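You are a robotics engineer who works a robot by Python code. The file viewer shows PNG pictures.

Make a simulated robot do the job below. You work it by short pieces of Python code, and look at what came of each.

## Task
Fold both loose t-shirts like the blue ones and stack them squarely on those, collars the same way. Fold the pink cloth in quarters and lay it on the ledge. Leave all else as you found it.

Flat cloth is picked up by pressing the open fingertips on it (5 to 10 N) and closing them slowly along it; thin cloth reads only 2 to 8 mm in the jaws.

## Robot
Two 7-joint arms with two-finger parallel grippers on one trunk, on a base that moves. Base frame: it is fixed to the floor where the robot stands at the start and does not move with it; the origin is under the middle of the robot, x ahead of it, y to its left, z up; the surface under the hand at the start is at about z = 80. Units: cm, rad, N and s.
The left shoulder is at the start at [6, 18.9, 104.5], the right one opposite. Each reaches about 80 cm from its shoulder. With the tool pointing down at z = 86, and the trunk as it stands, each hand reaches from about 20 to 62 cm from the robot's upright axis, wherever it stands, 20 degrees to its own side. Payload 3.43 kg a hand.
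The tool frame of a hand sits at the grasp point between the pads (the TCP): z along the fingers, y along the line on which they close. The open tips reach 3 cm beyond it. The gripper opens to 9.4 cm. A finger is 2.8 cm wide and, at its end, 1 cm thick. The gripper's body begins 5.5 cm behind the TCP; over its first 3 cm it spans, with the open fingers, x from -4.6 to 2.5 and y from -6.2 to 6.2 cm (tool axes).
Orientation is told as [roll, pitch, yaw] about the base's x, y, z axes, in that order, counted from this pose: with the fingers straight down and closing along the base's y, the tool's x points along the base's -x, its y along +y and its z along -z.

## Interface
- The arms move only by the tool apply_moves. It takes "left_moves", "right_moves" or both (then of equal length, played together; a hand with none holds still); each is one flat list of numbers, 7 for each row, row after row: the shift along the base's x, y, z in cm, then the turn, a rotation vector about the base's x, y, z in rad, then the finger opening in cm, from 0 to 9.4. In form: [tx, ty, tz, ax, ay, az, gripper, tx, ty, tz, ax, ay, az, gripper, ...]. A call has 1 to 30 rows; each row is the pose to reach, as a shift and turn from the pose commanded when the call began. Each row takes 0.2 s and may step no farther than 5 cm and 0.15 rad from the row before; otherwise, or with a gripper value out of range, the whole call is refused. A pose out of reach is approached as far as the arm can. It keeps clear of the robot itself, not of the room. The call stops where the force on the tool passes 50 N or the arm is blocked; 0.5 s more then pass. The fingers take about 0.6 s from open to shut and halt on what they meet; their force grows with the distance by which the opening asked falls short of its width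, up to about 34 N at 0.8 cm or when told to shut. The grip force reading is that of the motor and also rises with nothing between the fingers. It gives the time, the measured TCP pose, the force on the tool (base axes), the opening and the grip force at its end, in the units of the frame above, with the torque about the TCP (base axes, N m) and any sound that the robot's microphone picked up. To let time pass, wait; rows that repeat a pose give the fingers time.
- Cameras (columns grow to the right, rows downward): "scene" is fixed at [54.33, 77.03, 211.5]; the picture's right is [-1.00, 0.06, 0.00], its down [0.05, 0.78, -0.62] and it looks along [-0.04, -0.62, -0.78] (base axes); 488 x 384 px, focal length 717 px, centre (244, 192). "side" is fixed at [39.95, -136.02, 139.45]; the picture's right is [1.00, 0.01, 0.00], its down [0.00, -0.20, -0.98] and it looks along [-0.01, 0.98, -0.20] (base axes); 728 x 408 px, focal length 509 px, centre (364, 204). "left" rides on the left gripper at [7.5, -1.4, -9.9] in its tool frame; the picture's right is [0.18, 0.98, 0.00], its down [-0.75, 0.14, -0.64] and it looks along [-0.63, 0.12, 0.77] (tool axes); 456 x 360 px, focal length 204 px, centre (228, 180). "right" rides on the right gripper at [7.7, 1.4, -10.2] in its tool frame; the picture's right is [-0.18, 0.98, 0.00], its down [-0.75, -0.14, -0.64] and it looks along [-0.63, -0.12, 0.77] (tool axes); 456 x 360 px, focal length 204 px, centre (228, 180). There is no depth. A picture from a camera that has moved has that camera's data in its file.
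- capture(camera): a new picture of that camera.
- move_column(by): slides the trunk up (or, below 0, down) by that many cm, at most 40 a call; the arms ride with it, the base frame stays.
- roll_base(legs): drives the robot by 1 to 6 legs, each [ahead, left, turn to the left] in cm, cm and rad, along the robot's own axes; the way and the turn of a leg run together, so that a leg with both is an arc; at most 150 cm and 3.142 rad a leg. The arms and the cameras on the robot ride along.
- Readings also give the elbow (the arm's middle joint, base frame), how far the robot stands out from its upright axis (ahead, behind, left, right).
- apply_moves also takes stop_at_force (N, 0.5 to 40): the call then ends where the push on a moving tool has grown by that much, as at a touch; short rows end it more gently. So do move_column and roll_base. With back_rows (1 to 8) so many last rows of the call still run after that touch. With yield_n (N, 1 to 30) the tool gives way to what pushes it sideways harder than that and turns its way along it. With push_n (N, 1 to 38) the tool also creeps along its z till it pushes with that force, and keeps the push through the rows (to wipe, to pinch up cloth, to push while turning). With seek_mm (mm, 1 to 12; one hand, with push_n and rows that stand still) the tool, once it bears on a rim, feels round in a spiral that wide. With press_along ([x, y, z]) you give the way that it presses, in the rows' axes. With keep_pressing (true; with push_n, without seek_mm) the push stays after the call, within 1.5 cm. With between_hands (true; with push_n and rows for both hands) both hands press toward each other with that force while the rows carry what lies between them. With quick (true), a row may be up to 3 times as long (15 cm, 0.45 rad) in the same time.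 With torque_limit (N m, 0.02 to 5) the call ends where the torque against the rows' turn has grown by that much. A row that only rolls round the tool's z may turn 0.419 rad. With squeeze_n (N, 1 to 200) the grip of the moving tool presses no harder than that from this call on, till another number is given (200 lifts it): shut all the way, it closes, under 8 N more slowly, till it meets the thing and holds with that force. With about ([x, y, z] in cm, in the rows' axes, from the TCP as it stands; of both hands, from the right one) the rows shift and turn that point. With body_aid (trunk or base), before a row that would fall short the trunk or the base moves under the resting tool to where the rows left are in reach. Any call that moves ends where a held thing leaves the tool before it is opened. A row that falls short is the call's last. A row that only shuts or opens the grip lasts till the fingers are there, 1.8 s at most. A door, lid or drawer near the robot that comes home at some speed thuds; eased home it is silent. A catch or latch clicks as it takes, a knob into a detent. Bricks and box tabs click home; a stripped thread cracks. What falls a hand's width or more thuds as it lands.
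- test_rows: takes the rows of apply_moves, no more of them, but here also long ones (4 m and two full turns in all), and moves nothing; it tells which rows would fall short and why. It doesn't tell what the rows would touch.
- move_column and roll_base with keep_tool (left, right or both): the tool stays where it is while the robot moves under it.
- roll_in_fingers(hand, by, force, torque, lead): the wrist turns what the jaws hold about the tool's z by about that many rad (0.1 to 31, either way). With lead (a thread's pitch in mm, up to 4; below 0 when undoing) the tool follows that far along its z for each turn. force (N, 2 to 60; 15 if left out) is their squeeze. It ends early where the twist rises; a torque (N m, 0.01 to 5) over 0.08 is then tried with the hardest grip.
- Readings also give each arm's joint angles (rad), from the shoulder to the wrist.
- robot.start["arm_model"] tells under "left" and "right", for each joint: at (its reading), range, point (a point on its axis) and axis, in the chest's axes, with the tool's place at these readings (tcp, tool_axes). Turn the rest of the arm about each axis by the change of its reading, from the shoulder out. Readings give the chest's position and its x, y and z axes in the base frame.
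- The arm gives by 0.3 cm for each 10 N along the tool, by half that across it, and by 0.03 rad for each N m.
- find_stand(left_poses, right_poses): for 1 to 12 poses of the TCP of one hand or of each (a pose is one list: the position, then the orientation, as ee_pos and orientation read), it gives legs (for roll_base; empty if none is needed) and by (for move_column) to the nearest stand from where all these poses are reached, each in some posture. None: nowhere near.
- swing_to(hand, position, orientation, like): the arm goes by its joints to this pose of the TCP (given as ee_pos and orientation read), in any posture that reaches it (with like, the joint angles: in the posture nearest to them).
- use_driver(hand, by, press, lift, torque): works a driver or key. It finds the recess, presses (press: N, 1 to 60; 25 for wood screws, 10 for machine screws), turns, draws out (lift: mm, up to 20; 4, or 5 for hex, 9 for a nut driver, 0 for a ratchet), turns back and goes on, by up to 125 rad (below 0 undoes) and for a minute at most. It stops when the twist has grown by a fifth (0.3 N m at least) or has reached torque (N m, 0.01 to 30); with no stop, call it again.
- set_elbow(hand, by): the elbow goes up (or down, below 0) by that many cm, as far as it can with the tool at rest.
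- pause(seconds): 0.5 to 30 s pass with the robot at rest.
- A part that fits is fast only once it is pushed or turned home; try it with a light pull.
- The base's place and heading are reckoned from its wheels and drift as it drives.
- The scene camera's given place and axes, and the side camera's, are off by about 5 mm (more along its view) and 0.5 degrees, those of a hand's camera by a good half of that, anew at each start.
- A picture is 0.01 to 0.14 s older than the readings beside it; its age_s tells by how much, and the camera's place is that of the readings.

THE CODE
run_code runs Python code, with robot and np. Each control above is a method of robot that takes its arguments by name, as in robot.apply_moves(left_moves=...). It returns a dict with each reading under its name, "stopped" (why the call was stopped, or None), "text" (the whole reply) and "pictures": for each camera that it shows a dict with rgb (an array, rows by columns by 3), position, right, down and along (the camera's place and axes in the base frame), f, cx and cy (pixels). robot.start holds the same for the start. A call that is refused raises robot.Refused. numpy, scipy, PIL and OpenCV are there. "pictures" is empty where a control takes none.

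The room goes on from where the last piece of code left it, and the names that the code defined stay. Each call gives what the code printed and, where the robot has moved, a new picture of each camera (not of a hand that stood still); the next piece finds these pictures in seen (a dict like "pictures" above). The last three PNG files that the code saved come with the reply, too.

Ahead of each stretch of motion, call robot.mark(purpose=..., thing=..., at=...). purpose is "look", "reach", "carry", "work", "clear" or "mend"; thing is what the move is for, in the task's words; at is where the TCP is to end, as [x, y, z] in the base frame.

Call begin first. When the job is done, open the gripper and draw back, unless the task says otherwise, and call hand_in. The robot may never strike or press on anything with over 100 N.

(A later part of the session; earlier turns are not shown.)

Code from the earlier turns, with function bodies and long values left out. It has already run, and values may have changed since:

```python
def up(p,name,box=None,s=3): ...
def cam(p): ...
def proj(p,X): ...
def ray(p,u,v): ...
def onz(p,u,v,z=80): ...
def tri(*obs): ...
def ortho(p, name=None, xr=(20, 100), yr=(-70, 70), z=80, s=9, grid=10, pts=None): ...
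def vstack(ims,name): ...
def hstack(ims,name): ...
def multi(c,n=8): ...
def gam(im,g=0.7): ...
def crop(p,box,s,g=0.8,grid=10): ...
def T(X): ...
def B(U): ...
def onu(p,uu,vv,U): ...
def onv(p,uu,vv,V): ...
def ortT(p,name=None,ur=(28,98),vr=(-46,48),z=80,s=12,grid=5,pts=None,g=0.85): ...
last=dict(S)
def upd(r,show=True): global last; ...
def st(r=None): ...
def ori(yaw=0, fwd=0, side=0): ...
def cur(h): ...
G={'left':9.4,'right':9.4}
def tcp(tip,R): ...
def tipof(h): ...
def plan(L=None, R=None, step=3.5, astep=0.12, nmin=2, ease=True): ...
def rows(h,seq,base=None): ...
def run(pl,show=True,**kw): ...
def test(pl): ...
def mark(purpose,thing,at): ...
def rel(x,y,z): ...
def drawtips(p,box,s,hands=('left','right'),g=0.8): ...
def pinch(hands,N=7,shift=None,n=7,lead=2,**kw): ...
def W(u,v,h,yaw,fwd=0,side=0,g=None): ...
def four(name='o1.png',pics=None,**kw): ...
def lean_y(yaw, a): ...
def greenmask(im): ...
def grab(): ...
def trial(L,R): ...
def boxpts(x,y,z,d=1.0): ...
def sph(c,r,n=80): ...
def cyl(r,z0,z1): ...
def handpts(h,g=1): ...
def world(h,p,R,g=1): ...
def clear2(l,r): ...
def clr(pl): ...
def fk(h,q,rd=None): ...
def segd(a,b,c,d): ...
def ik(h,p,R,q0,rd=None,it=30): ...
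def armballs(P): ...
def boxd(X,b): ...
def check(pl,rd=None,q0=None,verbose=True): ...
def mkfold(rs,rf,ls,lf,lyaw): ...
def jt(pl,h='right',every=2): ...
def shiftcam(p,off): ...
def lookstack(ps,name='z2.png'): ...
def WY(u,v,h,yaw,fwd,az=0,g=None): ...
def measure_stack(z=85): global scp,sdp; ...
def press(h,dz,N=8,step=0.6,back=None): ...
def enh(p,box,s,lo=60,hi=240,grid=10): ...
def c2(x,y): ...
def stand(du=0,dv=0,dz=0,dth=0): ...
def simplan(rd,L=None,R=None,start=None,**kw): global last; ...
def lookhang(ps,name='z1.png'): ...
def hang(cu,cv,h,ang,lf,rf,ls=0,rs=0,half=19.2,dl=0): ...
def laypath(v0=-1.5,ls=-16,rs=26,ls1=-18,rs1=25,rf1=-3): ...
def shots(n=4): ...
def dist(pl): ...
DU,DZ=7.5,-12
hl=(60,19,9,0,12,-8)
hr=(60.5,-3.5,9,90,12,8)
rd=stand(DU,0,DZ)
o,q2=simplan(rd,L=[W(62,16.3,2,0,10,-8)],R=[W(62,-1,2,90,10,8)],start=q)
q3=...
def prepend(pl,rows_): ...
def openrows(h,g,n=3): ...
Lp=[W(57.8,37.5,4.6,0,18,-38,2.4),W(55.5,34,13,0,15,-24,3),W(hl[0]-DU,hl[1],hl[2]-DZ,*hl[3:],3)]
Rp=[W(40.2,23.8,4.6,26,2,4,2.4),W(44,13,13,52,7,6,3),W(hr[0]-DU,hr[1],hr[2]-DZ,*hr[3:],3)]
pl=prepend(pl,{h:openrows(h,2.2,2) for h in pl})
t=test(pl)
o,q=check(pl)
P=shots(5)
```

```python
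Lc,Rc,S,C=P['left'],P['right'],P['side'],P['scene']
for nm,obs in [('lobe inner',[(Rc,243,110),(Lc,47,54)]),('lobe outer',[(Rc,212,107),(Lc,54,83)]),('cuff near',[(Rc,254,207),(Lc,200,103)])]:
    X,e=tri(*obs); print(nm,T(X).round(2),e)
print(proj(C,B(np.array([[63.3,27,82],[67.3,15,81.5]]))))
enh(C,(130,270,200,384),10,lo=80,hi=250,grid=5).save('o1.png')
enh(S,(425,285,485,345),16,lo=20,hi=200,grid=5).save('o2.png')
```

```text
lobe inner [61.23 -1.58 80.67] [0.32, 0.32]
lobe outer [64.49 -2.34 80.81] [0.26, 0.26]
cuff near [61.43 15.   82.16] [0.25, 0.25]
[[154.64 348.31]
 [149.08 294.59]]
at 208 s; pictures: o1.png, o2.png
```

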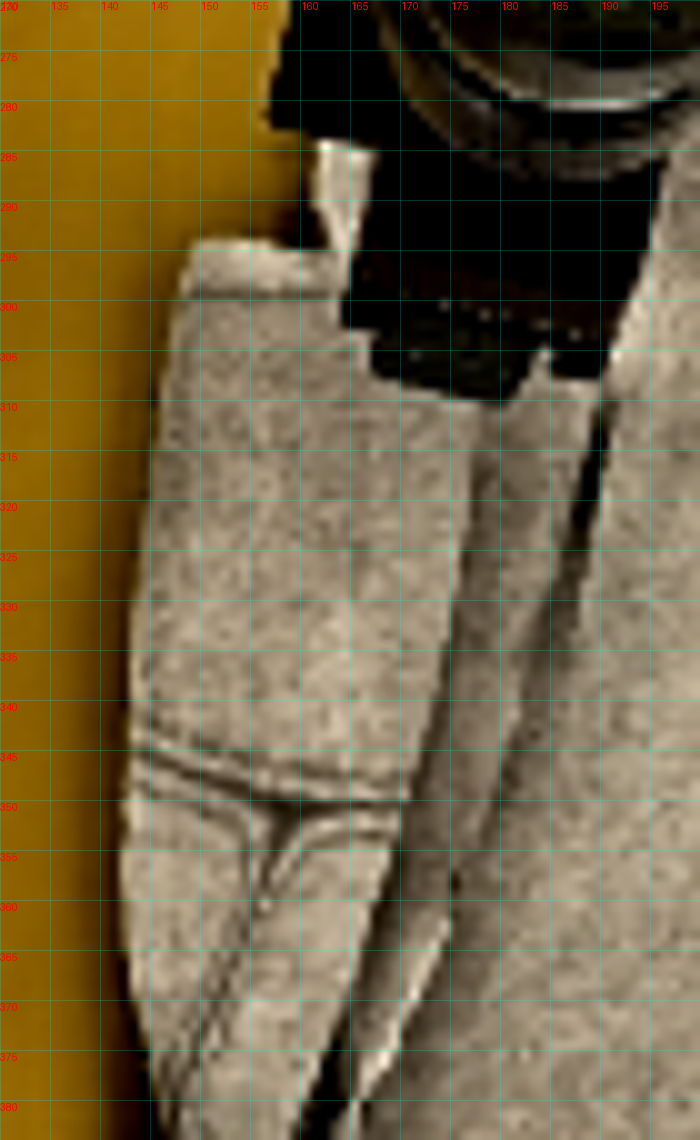

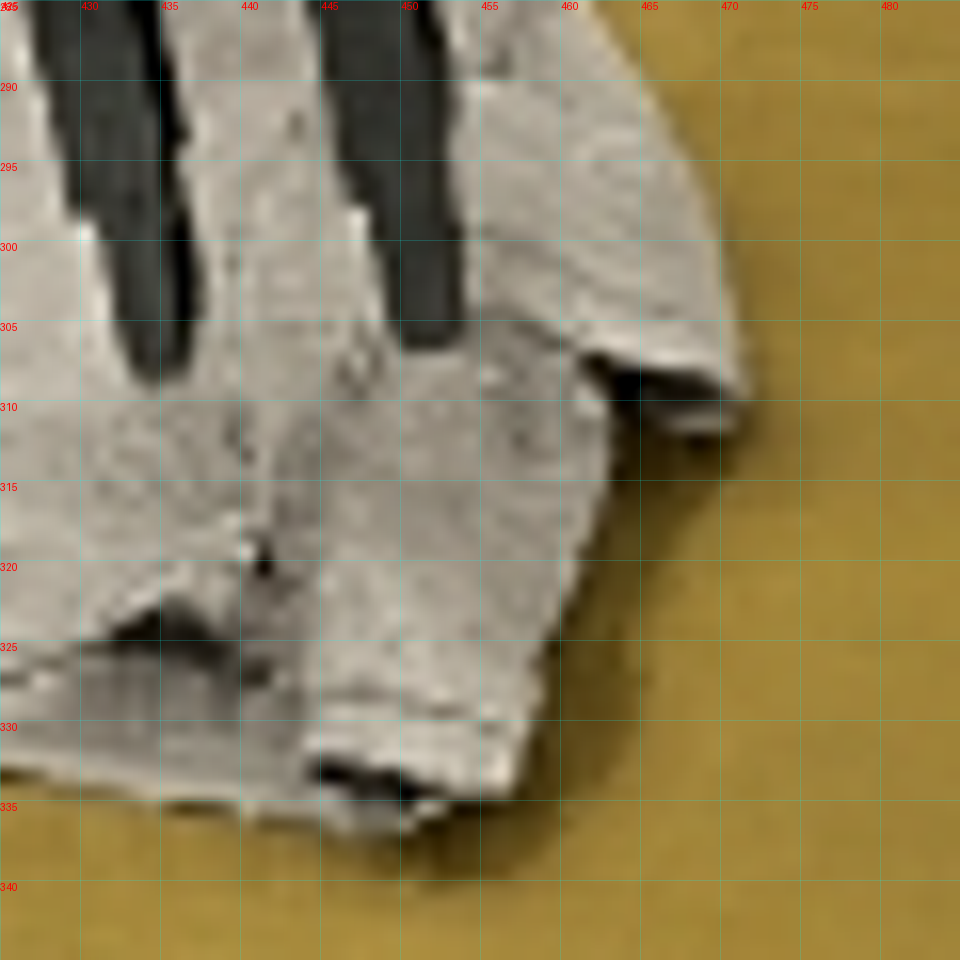

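```python
pl=plan(L=[W(62.6,17.1,4.2,0,7,-2,2.4),W(62.9,16.7,1.3,0,6,0,2.4)],R=[W(62.2,-0.8,3.6,90,3,5,2.0),W(62.4,-0.3,0.7,90,1,4,2.0)],step=2.5)
t=test(pl);o,q=check(pl)
if 'every row is in reach' in t['text'] and min(o['hand-hand'])>3:
    mark('reach','grey t-shirt far sleeve and hem corner',[62.6,16.7,84.3])
    r=run(pl)
    r=pinch(['left','right'],N=3.5,shift={'left':[0,0.5,0]},n=5,lead=3,press_along=[0,0,-1])
    print(tipof('left'),tipof('right'))
    P=shots(3); hstack([enh(P['left'],(150,70,310,210),4.5,lo=30,hi=220),enh(P['right'],(150,70,310,210),4.5,lo=30,hi=220)],'o1.png')
```

```text
5 rows: every row is in reach
{'arm-arm': (9.5, 4), 'hand-hand': (7.8, 4), 'ikerr': (0.0, 4), 'lowest': (0.7, 4), 'chest': (18.6, 0), 'ledge': (8.6, 2), 'pink': (4.5, 2), 'rail': (11.7, 2), 'fence': (23.2, 4)} of 5
t 211.2 stopped: None
  l T [62.68 16.77 84.3 ] dir [ 0.1   0.   -0.99] y [-0.  1.  0.] F [ 0.02 -0.1  -0.2 ] gap 2.3 0.1 elb [ 42.6   20.82 125.1 ]
  r T [62.36 -0.48 83.75] dir [ 0.02  0.07 -1.  ] y [-1.    0.   -0.02] F [-0.55  0.19 -0.3 ] gap 1.79 0.2 elb [ 44.94  -5.96 125.42]
t 213.6 stopped: None
  l T [62.66 17.17 83.86] dir [ 0.1   0.   -0.99] y [-0.  1. -0.] F [-0.03 -0.82  3.1 ] gap 0.2 33.8 elb [ 42.86  21.   124.91]
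  r T [62.36 -0.53 83.47] dir [ 0.02  0.07 -1.  ] y [-1.    0.   -0.02] F [-0.08 -0.12  2.3 ] gap 0.0 1.1 elb [ 45.13  -5.93 125.19]
[62.97 17.17 80.88] [62.41 -0.32 80.48]
at 214 s; pictures: scene, right, left, side, o1.png
```

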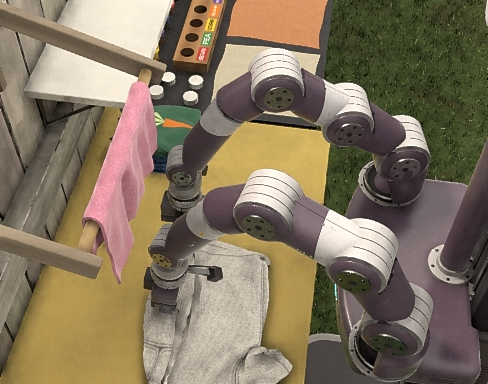

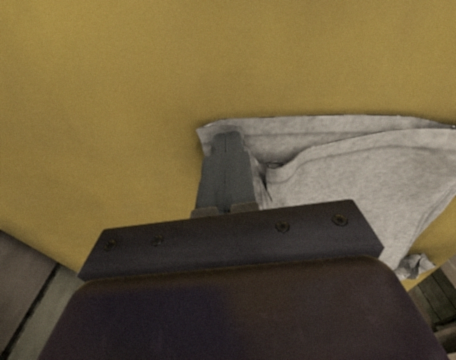

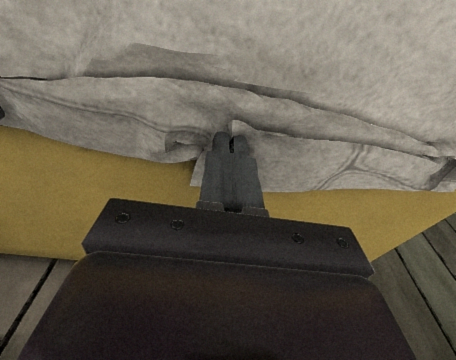

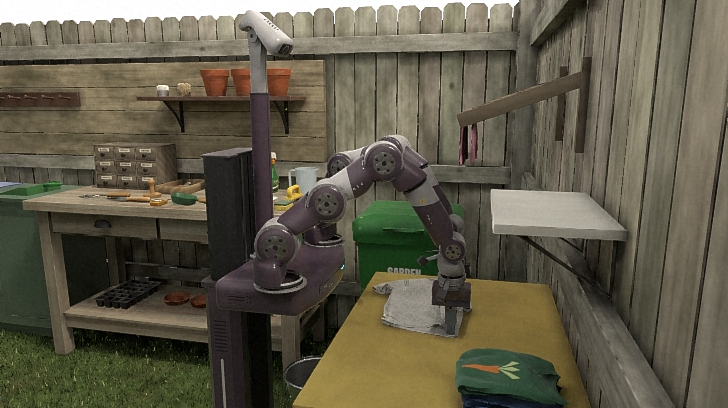

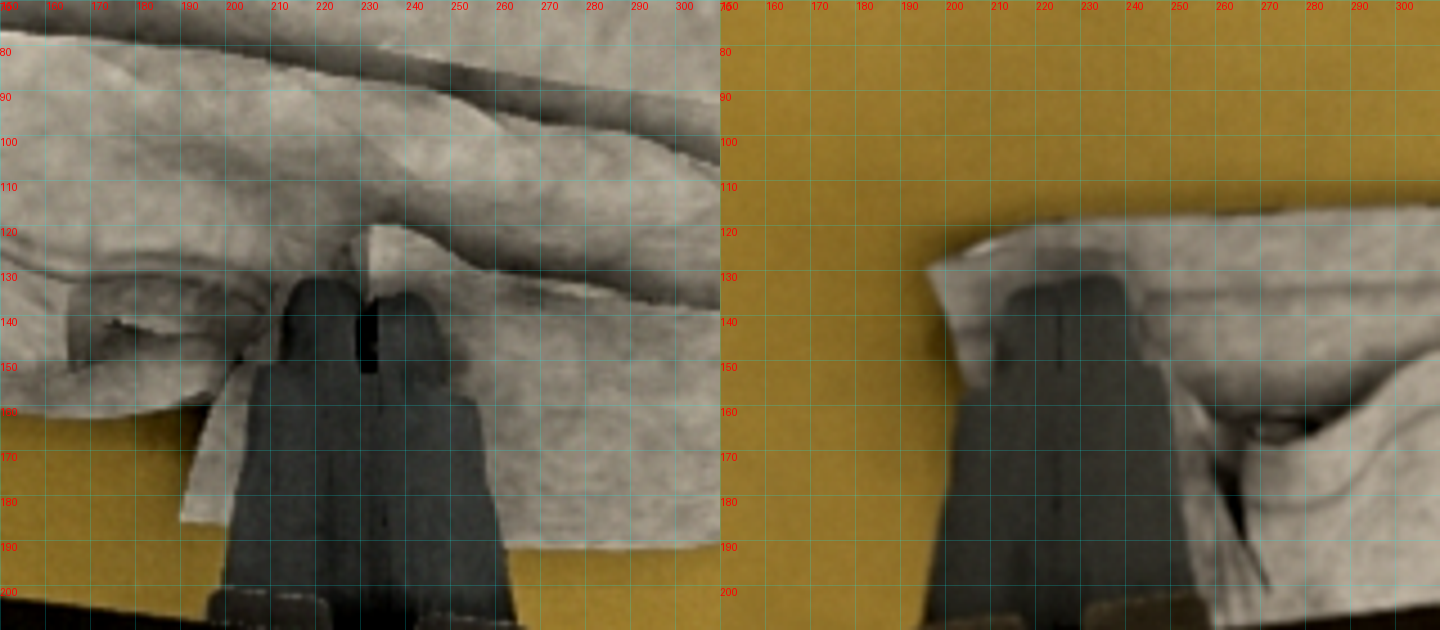

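```python
pl=plan(R=[W(62.4,-0.3,2.0,90,1,4,0.8),W(62.4,-0.3,2.6,90,1,4,3.8),W(62.4,-0.3,0.6,90,1,4,3.8)],step=1.2,nmin=6)
print([(round(p[2]-83.1,1),round(g,1)) for p,R,g in pl['right']])
t=test(pl)
mark('mend','grey t-shirt far hem corner',[62.4,-0.5,83.6])
r=run(pl)
P=shots(3); a=enh(P['right'],(150,70,310,210),4.5,lo=30,hi=220); a.save('o1.png')
```

```text
[(np.float64(0.8), 0.2), (np.float64(1.6), 0.6), (np.float64(2.5), 2.8), (np.float64(1.9), 3.8), (np.float64(1.0), 3.8), (np.float64(0.6), 3.8)]
6 rows: every row is in reach
t 215.0 stopped: None
  l T [62.66 17.18 83.87] dir [ 0.1   0.   -0.99] y [-0.  1. -0.] F [-0.05 -0.73  2.9 ] gap 0.2 33.9 elb [ 42.86  21.11 124.88]
  r T [62.35 -0.52 83.54] dir [ 0.01  0.07 -1.  ] y [-1.   -0.   -0.01] F [-0.06  0.29 -0.4 ] gap 3.82 0.1 elb [ 45.01  -5.95 125.2 ]
at 215 s; pictures: scene, right, side, o1.png
```

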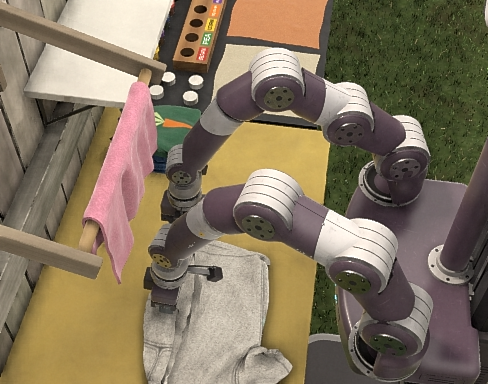

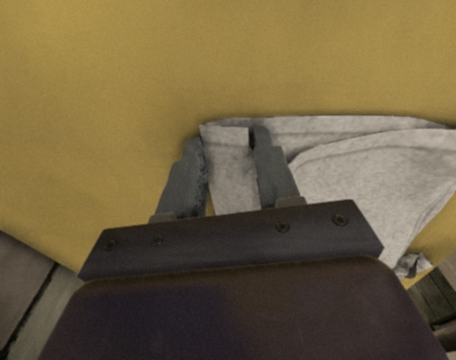

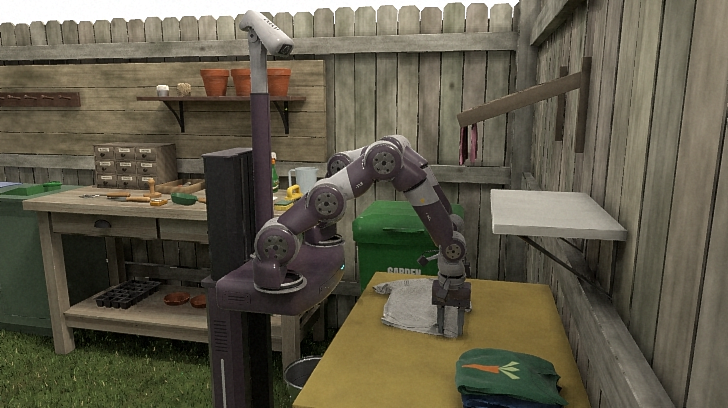

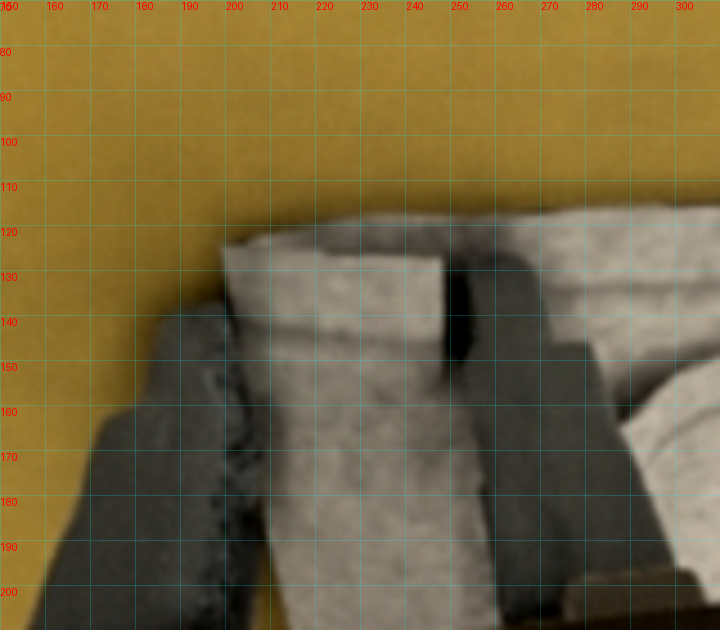

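```python
def closeon(h,shift,n=6,g1=0):
    g0=G[h]; sh=B(shift); o=[]
    for i in range(1,n+1): o+=[*(sh*i/n),0,0,0,g0+(g1-g0)*i/n]
    o+=[*sh,0,0,0,g1]; G[h]=g1
    return upd(robot.apply_moves(**{h+'_moves':[float(x) for x in o]}))
mark('reach','grey t-shirt far hem corner',[63.2,-0.5,83.6])
r=closeon('right',[0.8,0,0.05])
P=shots(3); a=enh(P['right'],(150,70,310,210),4.5,lo=30,hi=220); a.save('o1.png')
```

```text
t 216.5 stopped: None
  l T [62.66 17.18 83.86] dir [ 0.1   0.   -0.99] y [-0.  1. -0.] F [ 0.05 -0.71  3.  ] gap 0.2 34.1 elb [ 42.86  21.11 124.88]
  r T [63.15 -0.45 83.58] dir [ 0.02  0.07 -1.  ] y [-1.   -0.   -0.02] F [-0.53  0.09 -0.2 ] gap 0.35 34.1 elb [ 45.31  -5.87 124.92]
at 217 s; pictures: scene, right, side, o1.png
```

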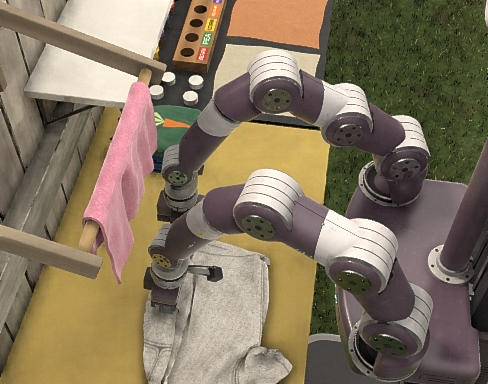

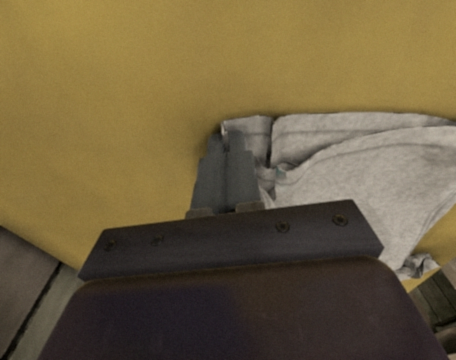

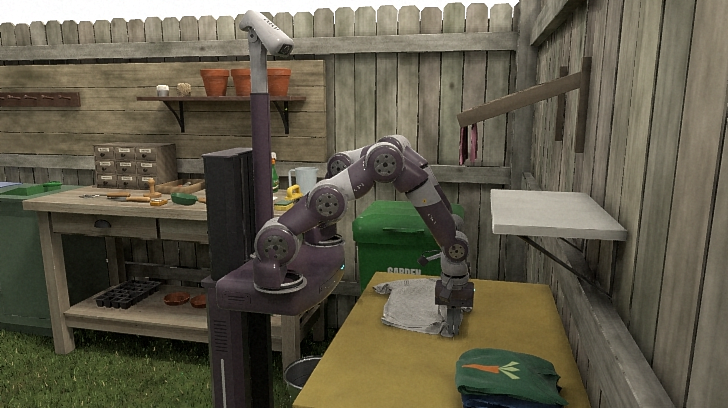

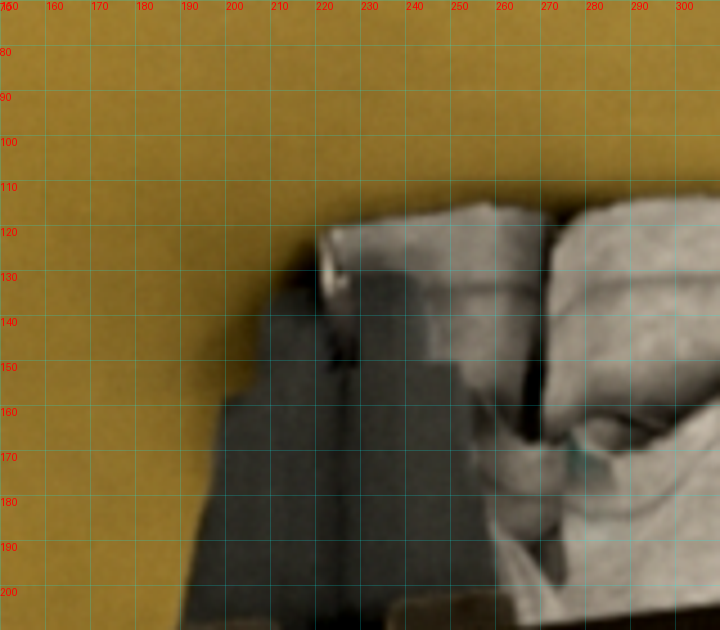

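```python
Lp=[W(63.2,17.8,5,-8,10,0),W(63.8,20.8,12.5,-42,25,0),W(65.3,24.6,20,-85,40,0)]
Rp=[W(63.2,-0.3,3,90,4,4),W(63.2,-0.5,8,90,14,3),W(63.6,-0.6,13.2,90,26,2)]
pl=plan(L=Lp,R=Rp,step=2.6,astep=0.125)
t=test(pl);o,q=check(pl); print(dist(pl))
if 'every row is in reach' in t['text'] and min(o['hand-hand'])>3 and min(o['pink'])>2:
    mark('work','grey t-shirt far side',[63.4,24.6,102.4])
    r=run(pl)
    P=shots(); enh(P['side'],(360,210,520,345),8,lo=20,hi=220).save('o2.png')
    enh(P['scene'],(90,190,320,384),5.5,lo=40,hi=245).save('o3.png')
```

```text
15 rows: every row is in reach
{'arm-arm': (9.9, 0), 'hand-hand': (8.3, 0), 'ikerr': (0.0, 5), 'lowest': (1.2, 0), 'chest': (20.1, 5), 'ledge': (8.5, 2), 'pink': (4.5, 2), 'rail': (11.8, 1), 'fence': (22.5, 0)} of 15
[17.6, 18.1, 18.7, 19.3, 20.0, 20.7, 21.3, 22.0, 22.6, 23.3, 24.0, 24.6, 25.2, 25.9, 26.2]
t 220.1 stopped: None
  l T [ 63.38  24.77 102.23] dir [ 0.65 -0.   -0.76] y [0.76 0.09 0.64] F [-0.22  0.06 -1.7 ] gap 0.12 34.0 elb [ 28.99  25.61 135.41]
  r T [62.29 -0.67 95.98] dir [ 0.44  0.04 -0.9 ] y [-0.9   0.01 -0.44] F [ 0.15  0.24 -0.4 ] gap 0.35 34.4 elb [ 34.79  -7.31 133.8 ]
at 220 s; pictures: scene, right, left, side, o2.png, o3.png
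```

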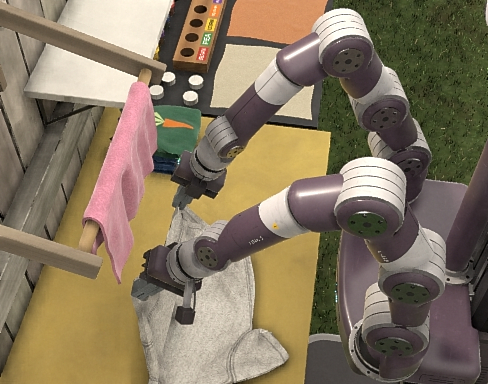

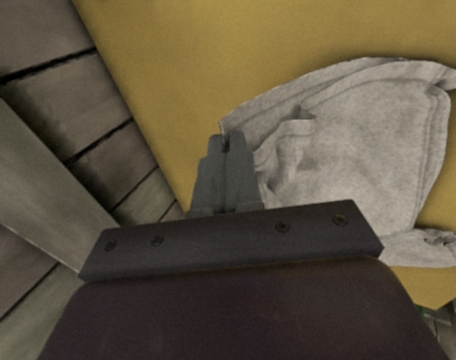

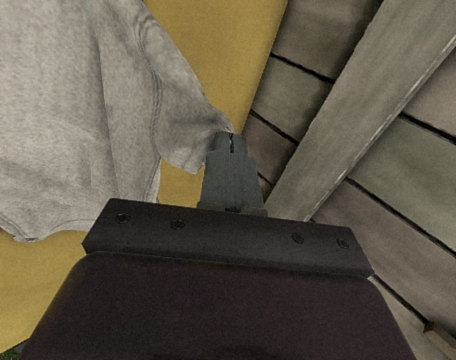

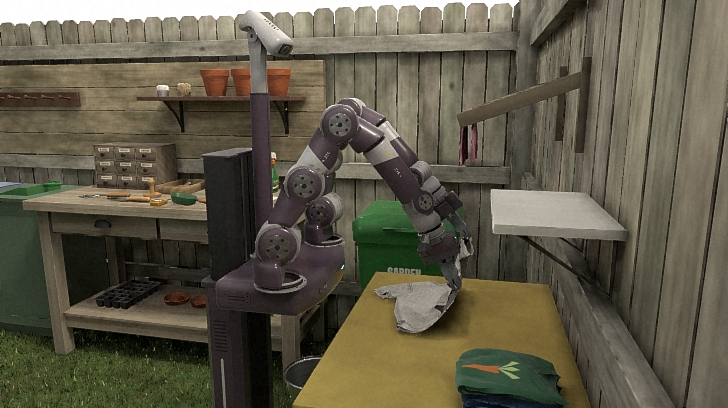

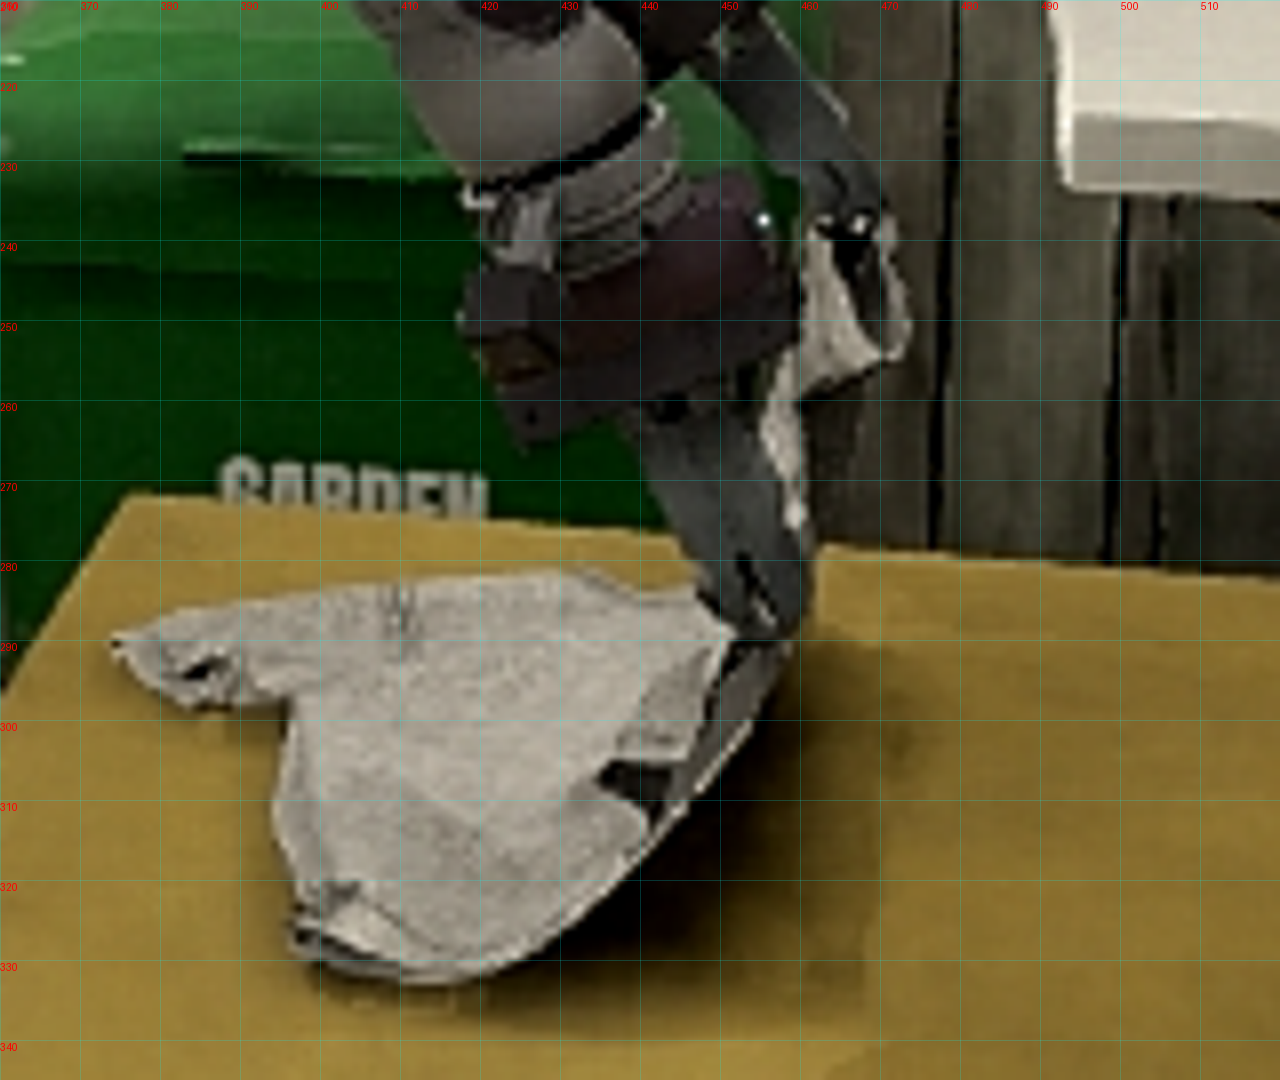

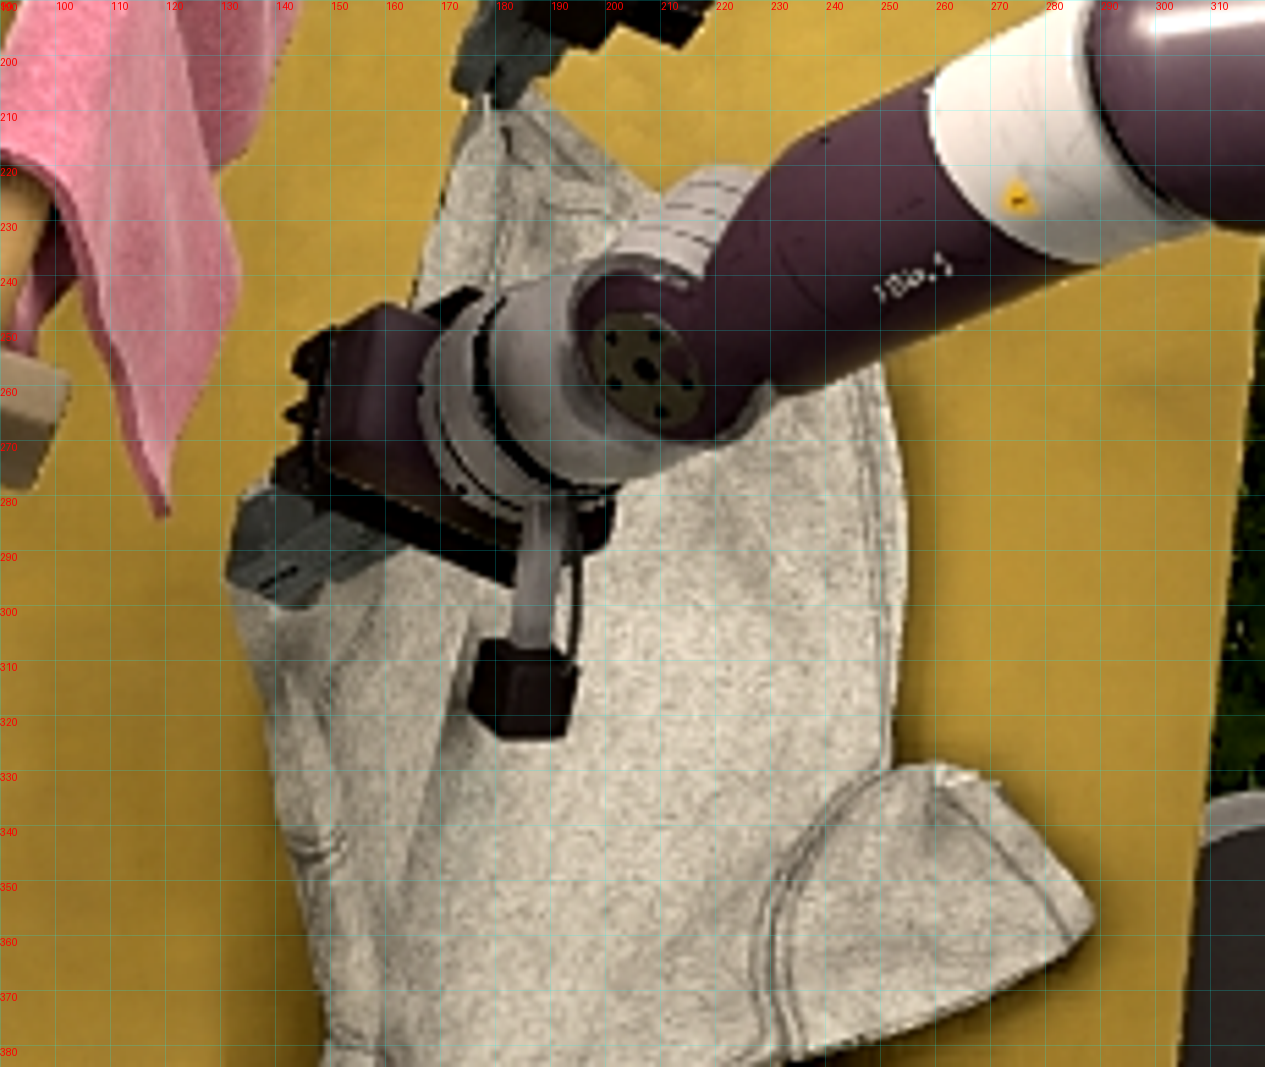

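```python
four(pics=P,ur=(30,85),vr=(-12,43),z=80.6,s=12)
enh(P['right'],(200,30,456,280),5,lo=30,hi=220).save('o2.png')
enh(P['left'],(0,0,260,260),5,lo=30,hi=220).save('o3.png')
```

```text
at 220 s; pictures: o1.png, o2.png, o3.png
```

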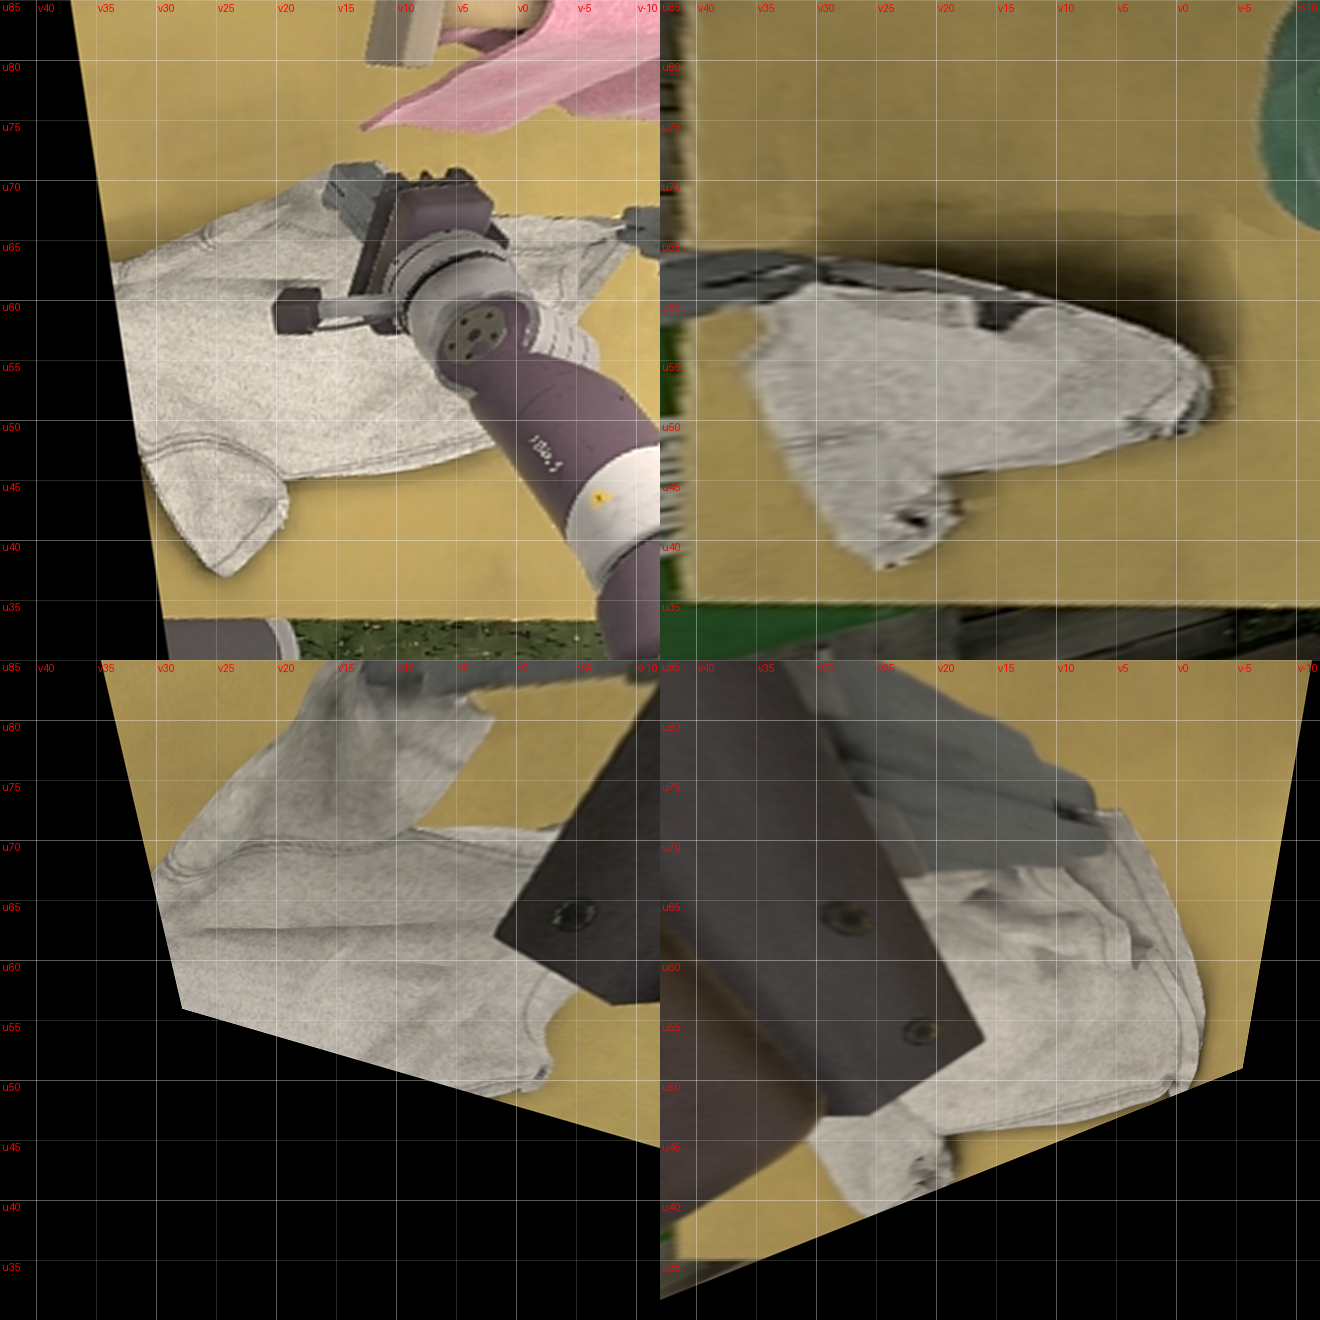

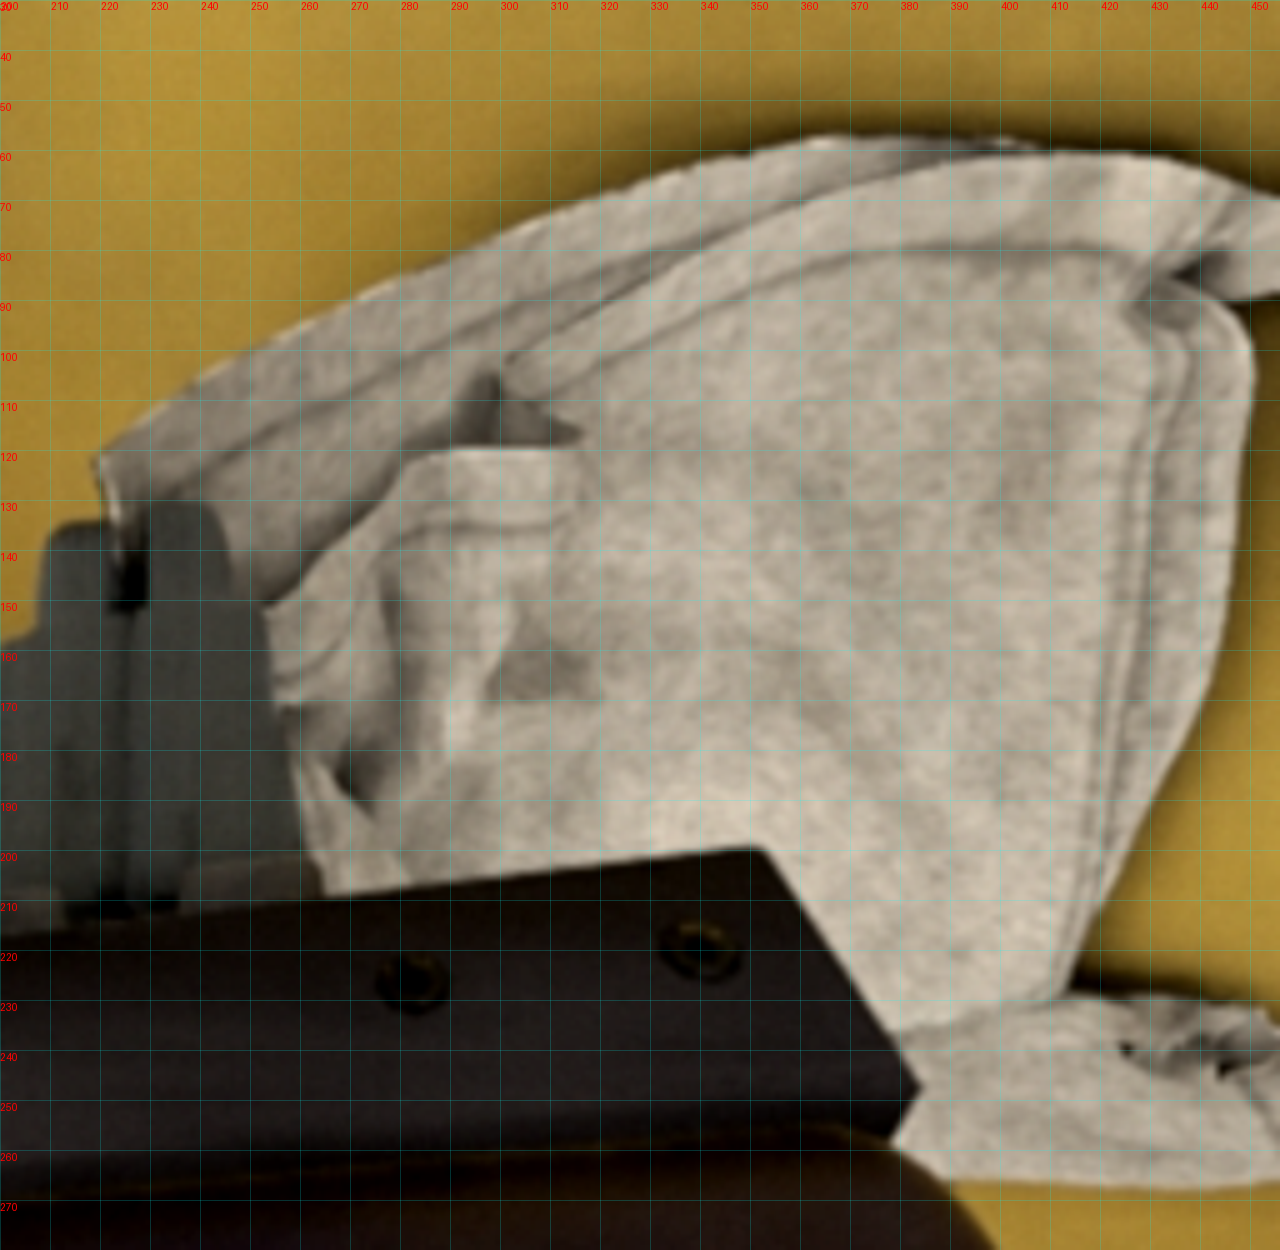

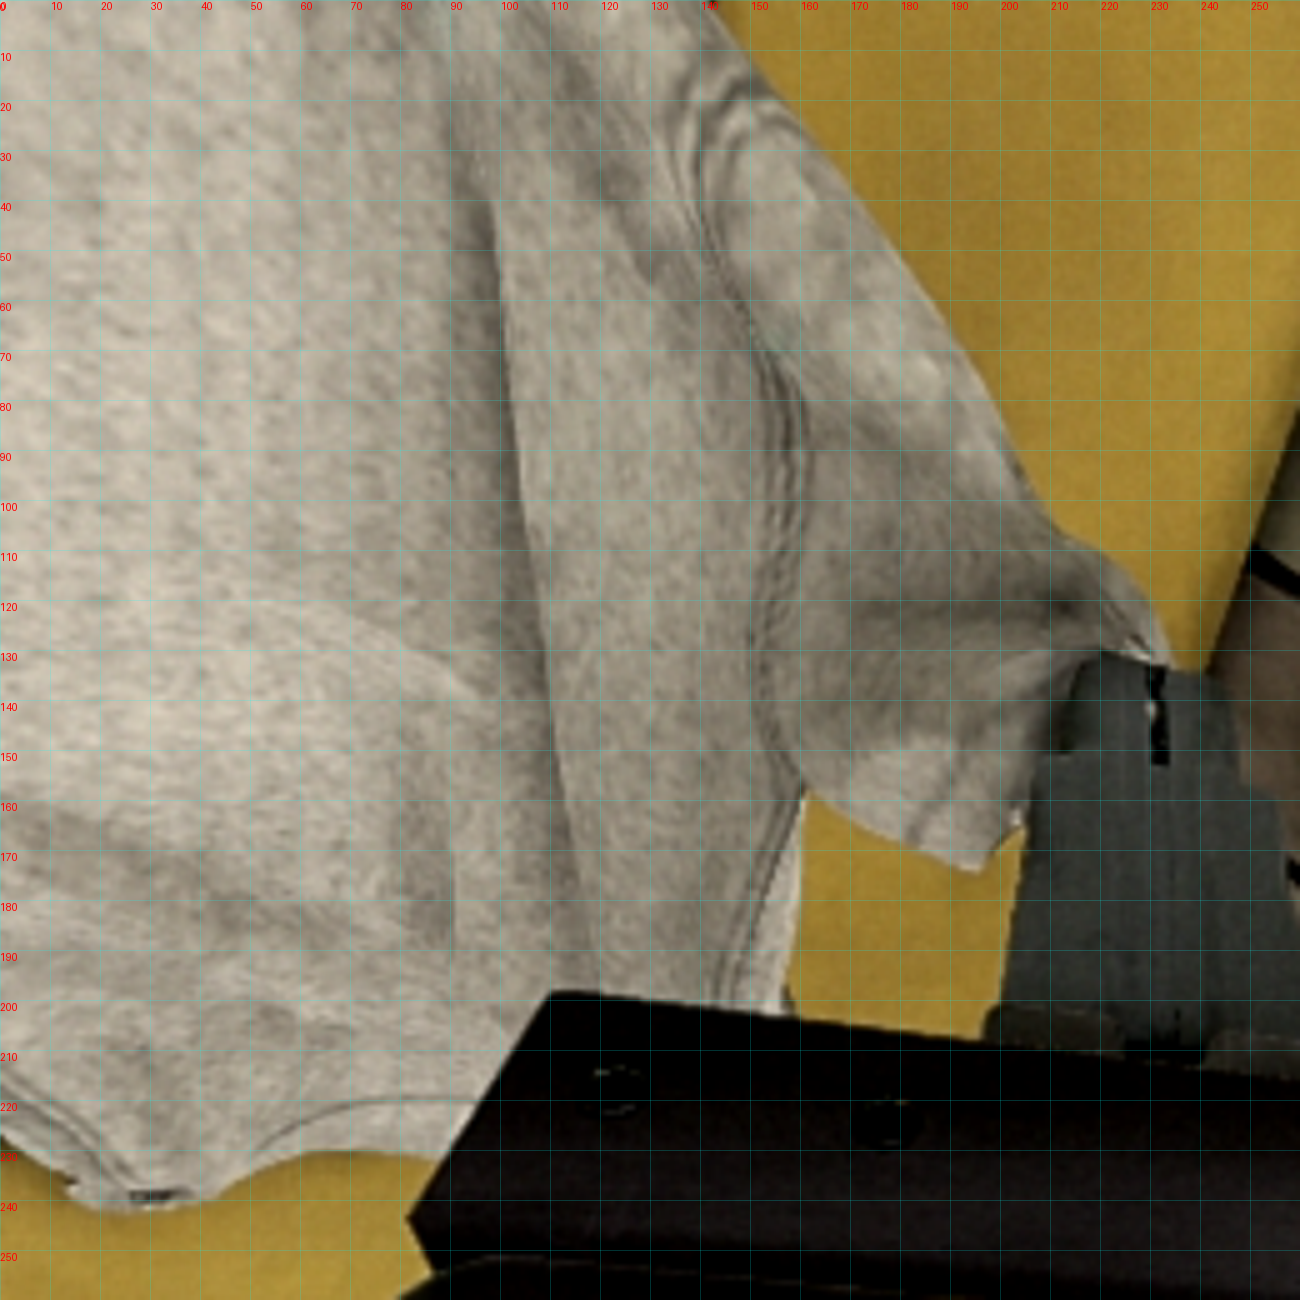

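```python
Lp=[W(72,25.8,15.5,-98,40,0),W(78.3,26.8,7.5,-110,38,0),W(80.6,27.2,1.5,-118,34,0)]
Rp=[W(67.6,-0.5,9.5,90,24,2),W(70.8,-0.1,4.4,90,18,2),W(71.8,0,1.0,90,14,2)]
pl=plan(L=Lp,R=Rp,step=2.6,astep=0.125)
t=test(pl);o,q=check(pl); print(dist(pl)); print(np.round(o['pink'],1))
if 'every row is in reach' in t['text'] and min(o['hand-hand'])>3 and min(o['pink'])>1.5:
    mark('work','grey t-shirt far side',[79,27.2,84])
    r=run(pl)
    P=shots(); enh(P['side'],(360,240,530,345),8,lo=20,hi=220).save('o2.png')
    four(pics=P,ur=(33,88),vr=(-12,43),z=80.6,s=12)
```

```text
11 rows: left hand would fall short: row 9 (row 9: the arm can't take that pose from this posture; short by 0.8 cm and 0.017 rad; another posture of the arm reaches the last pose; with body_aid the robot looks for a place from which the rows are in reach)
{'arm-arm': (17.4, 0), 'hand-hand': (16.3, 0), 'ikerr': (0.3, 9), 'lowest': (0.6, 10), 'chest': (25.1, 0), 'ledge': (6.8, 8), 'pink': (2.0, 8), 'rail': (9.7, 6), 'fence': (8.4, 10)} of 11
[26.4, 26.8, 27.1, 27.4, 27.6, 27.8, 27.9, 28.1, 28.3, 28.5, 28.6]
[5.5 4.5 3.4 3.1 2.7 2.4 2.2 2.2 2.  2.3 2.2]
at 220 s; pictures: scene, side
```

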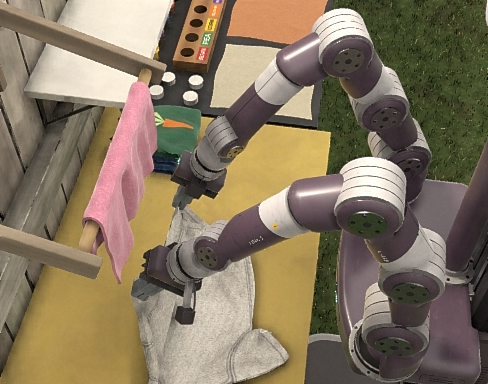

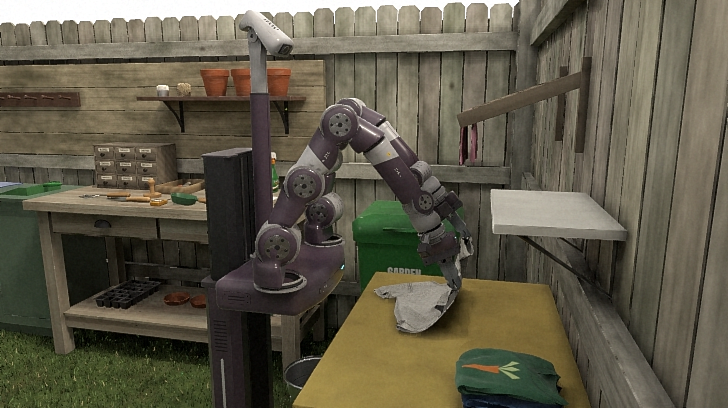

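```python
for f1,f2,f3,sd in [(34,27,22,0),(36,30,25,-8),(32,24,20,-5)]:
    Lp=[W(72,25.5,15,-98,f1,sd),W(78.0,26.3,7.3,-110,f2,sd),W(80.2,26.6,1.5,-118,f3,sd)]
    Rp=[W(67.6,-0.5,9.5,90,24,2),W(70.8,-0.1,4.4,90,18,2),W(71.8,0.2,1.0,90,14,2)]
    pl=plan(L=Lp,R=Rp,step=2.6,astep=0.125)
    t=test(pl);o,q=check(pl); print(np.round(o['pink'],1)); jt(pl,'left',3)
```

```text
11 rows: every row is in reach
{'arm-arm': (17.3, 0), 'hand-hand': (16.2, 0), 'ikerr': (0.0, 0), 'lowest': (0.7, 10), 'chest': (25.0, 0), 'ledge': (6.8, 8), 'pink': (-0.4, 6), 'rail': (8.2, 6), 'fence': (8.3, 10)} of 11
[ 5.3  3.7  2.   1.1  0.4 -0.1 -0.4 -0.3  0.1  0.7  0.9]
0 [-0.04  0.14  0.17  2.09 -0.4   0.05 -1.08] 0.0 [ 31.  26. 135.]
3 [-0.02  0.5  -0.03  1.93 -0.05  0.15 -1.66] 0.0 [ 38.  26. 132.]
6 [ 0.    0.76 -0.06  1.67  0.02  0.27 -1.89] 0.0 [ 44.  26. 127.]
9 [ 0.01  1.02 -0.08  1.4   0.01  0.41 -2.06] 0.0 [ 49.  26. 120.]
10 [ 0.01  1.06 -0.09  1.35  0.01  0.44 -2.08] 0.0 [ 49.  26. 119.]
11 rows: every row is in reach
{'arm-arm': (17.6, 0), 'hand-hand': (16.4, 0), 'ikerr': (0.1, 0), 'lowest': (0.7, 10), 'chest': (25.0, 0), 'ledge': (6.8, 8), 'pink': (0.5, 6), 'rail': (8.7, 6), 'fence': (8.7, 10)} of 11
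[5.4 4.1 2.7 2.  1.4 0.8 0.5 0.5 0.7 1.1 1.4]
0 [-0.03  0.33 -0.19  2.3  -0.08  0.01 -1.41] 0.1 [ 31.  26. 136.]
3 [ 0.06  0.44  0.08  1.9   1.06  0.2  -2.78] 0.0 [ 38.  27. 132.]
6 [ 0.07  0.73 -0.02  1.69  0.75  0.26 -2.62] 0.0 [ 44.  28. 127.]
9 [ 0.07  1.   -0.07  1.45  0.5   0.36 -2.54] 0.0 [ 48.  28. 121.]
10 [ 0.07  1.04 -0.07  1.4   0.46  0.38 -2.53] 0.0 [ 49.  28. 120.]
11 rows: every row is in reach
{'arm-arm': (17.5, 0), 'hand-hand': (16.4, 0), 'ikerr': (0.0, 10), 'lowest': (0.7, 10), 'chest': (25.0, 0), 'ledge': (6.8, 8), 'pink': (-1.1, 6), 'rail': (7.9, 6), 'fence': (8.0, 10)} of 11
[ 5.2  3.4  1.5  0.5 -0.3 -0.8 -1.1 -0.9 -0.3  0.6  0.9]
0 [-0.03  0.26 -0.06  2.22 -0.09  0.04 -1.4 ] 0.0 [ 31.  26. 136.]
3 [ 0.03  0.51 -0.05  1.9   0.45  0.24 -2.16] 0.0 [ 38.  27. 132.]
6 [ 0.04  0.78 -0.08  1.62  0.29  0.38 -2.17] 0.0 [ 44.  27. 127.]
9 [ 0.05  1.05 -0.1   1.35  0.22  0.5  -2.26] 0.0 [ 49.  27. 120.]
10 [ 0.05  1.09 -0.11  1.31  0.21  0.52 -2.27] 0.0 [ 50.  27. 119.]
at 220 s; pictures: scene, side
```

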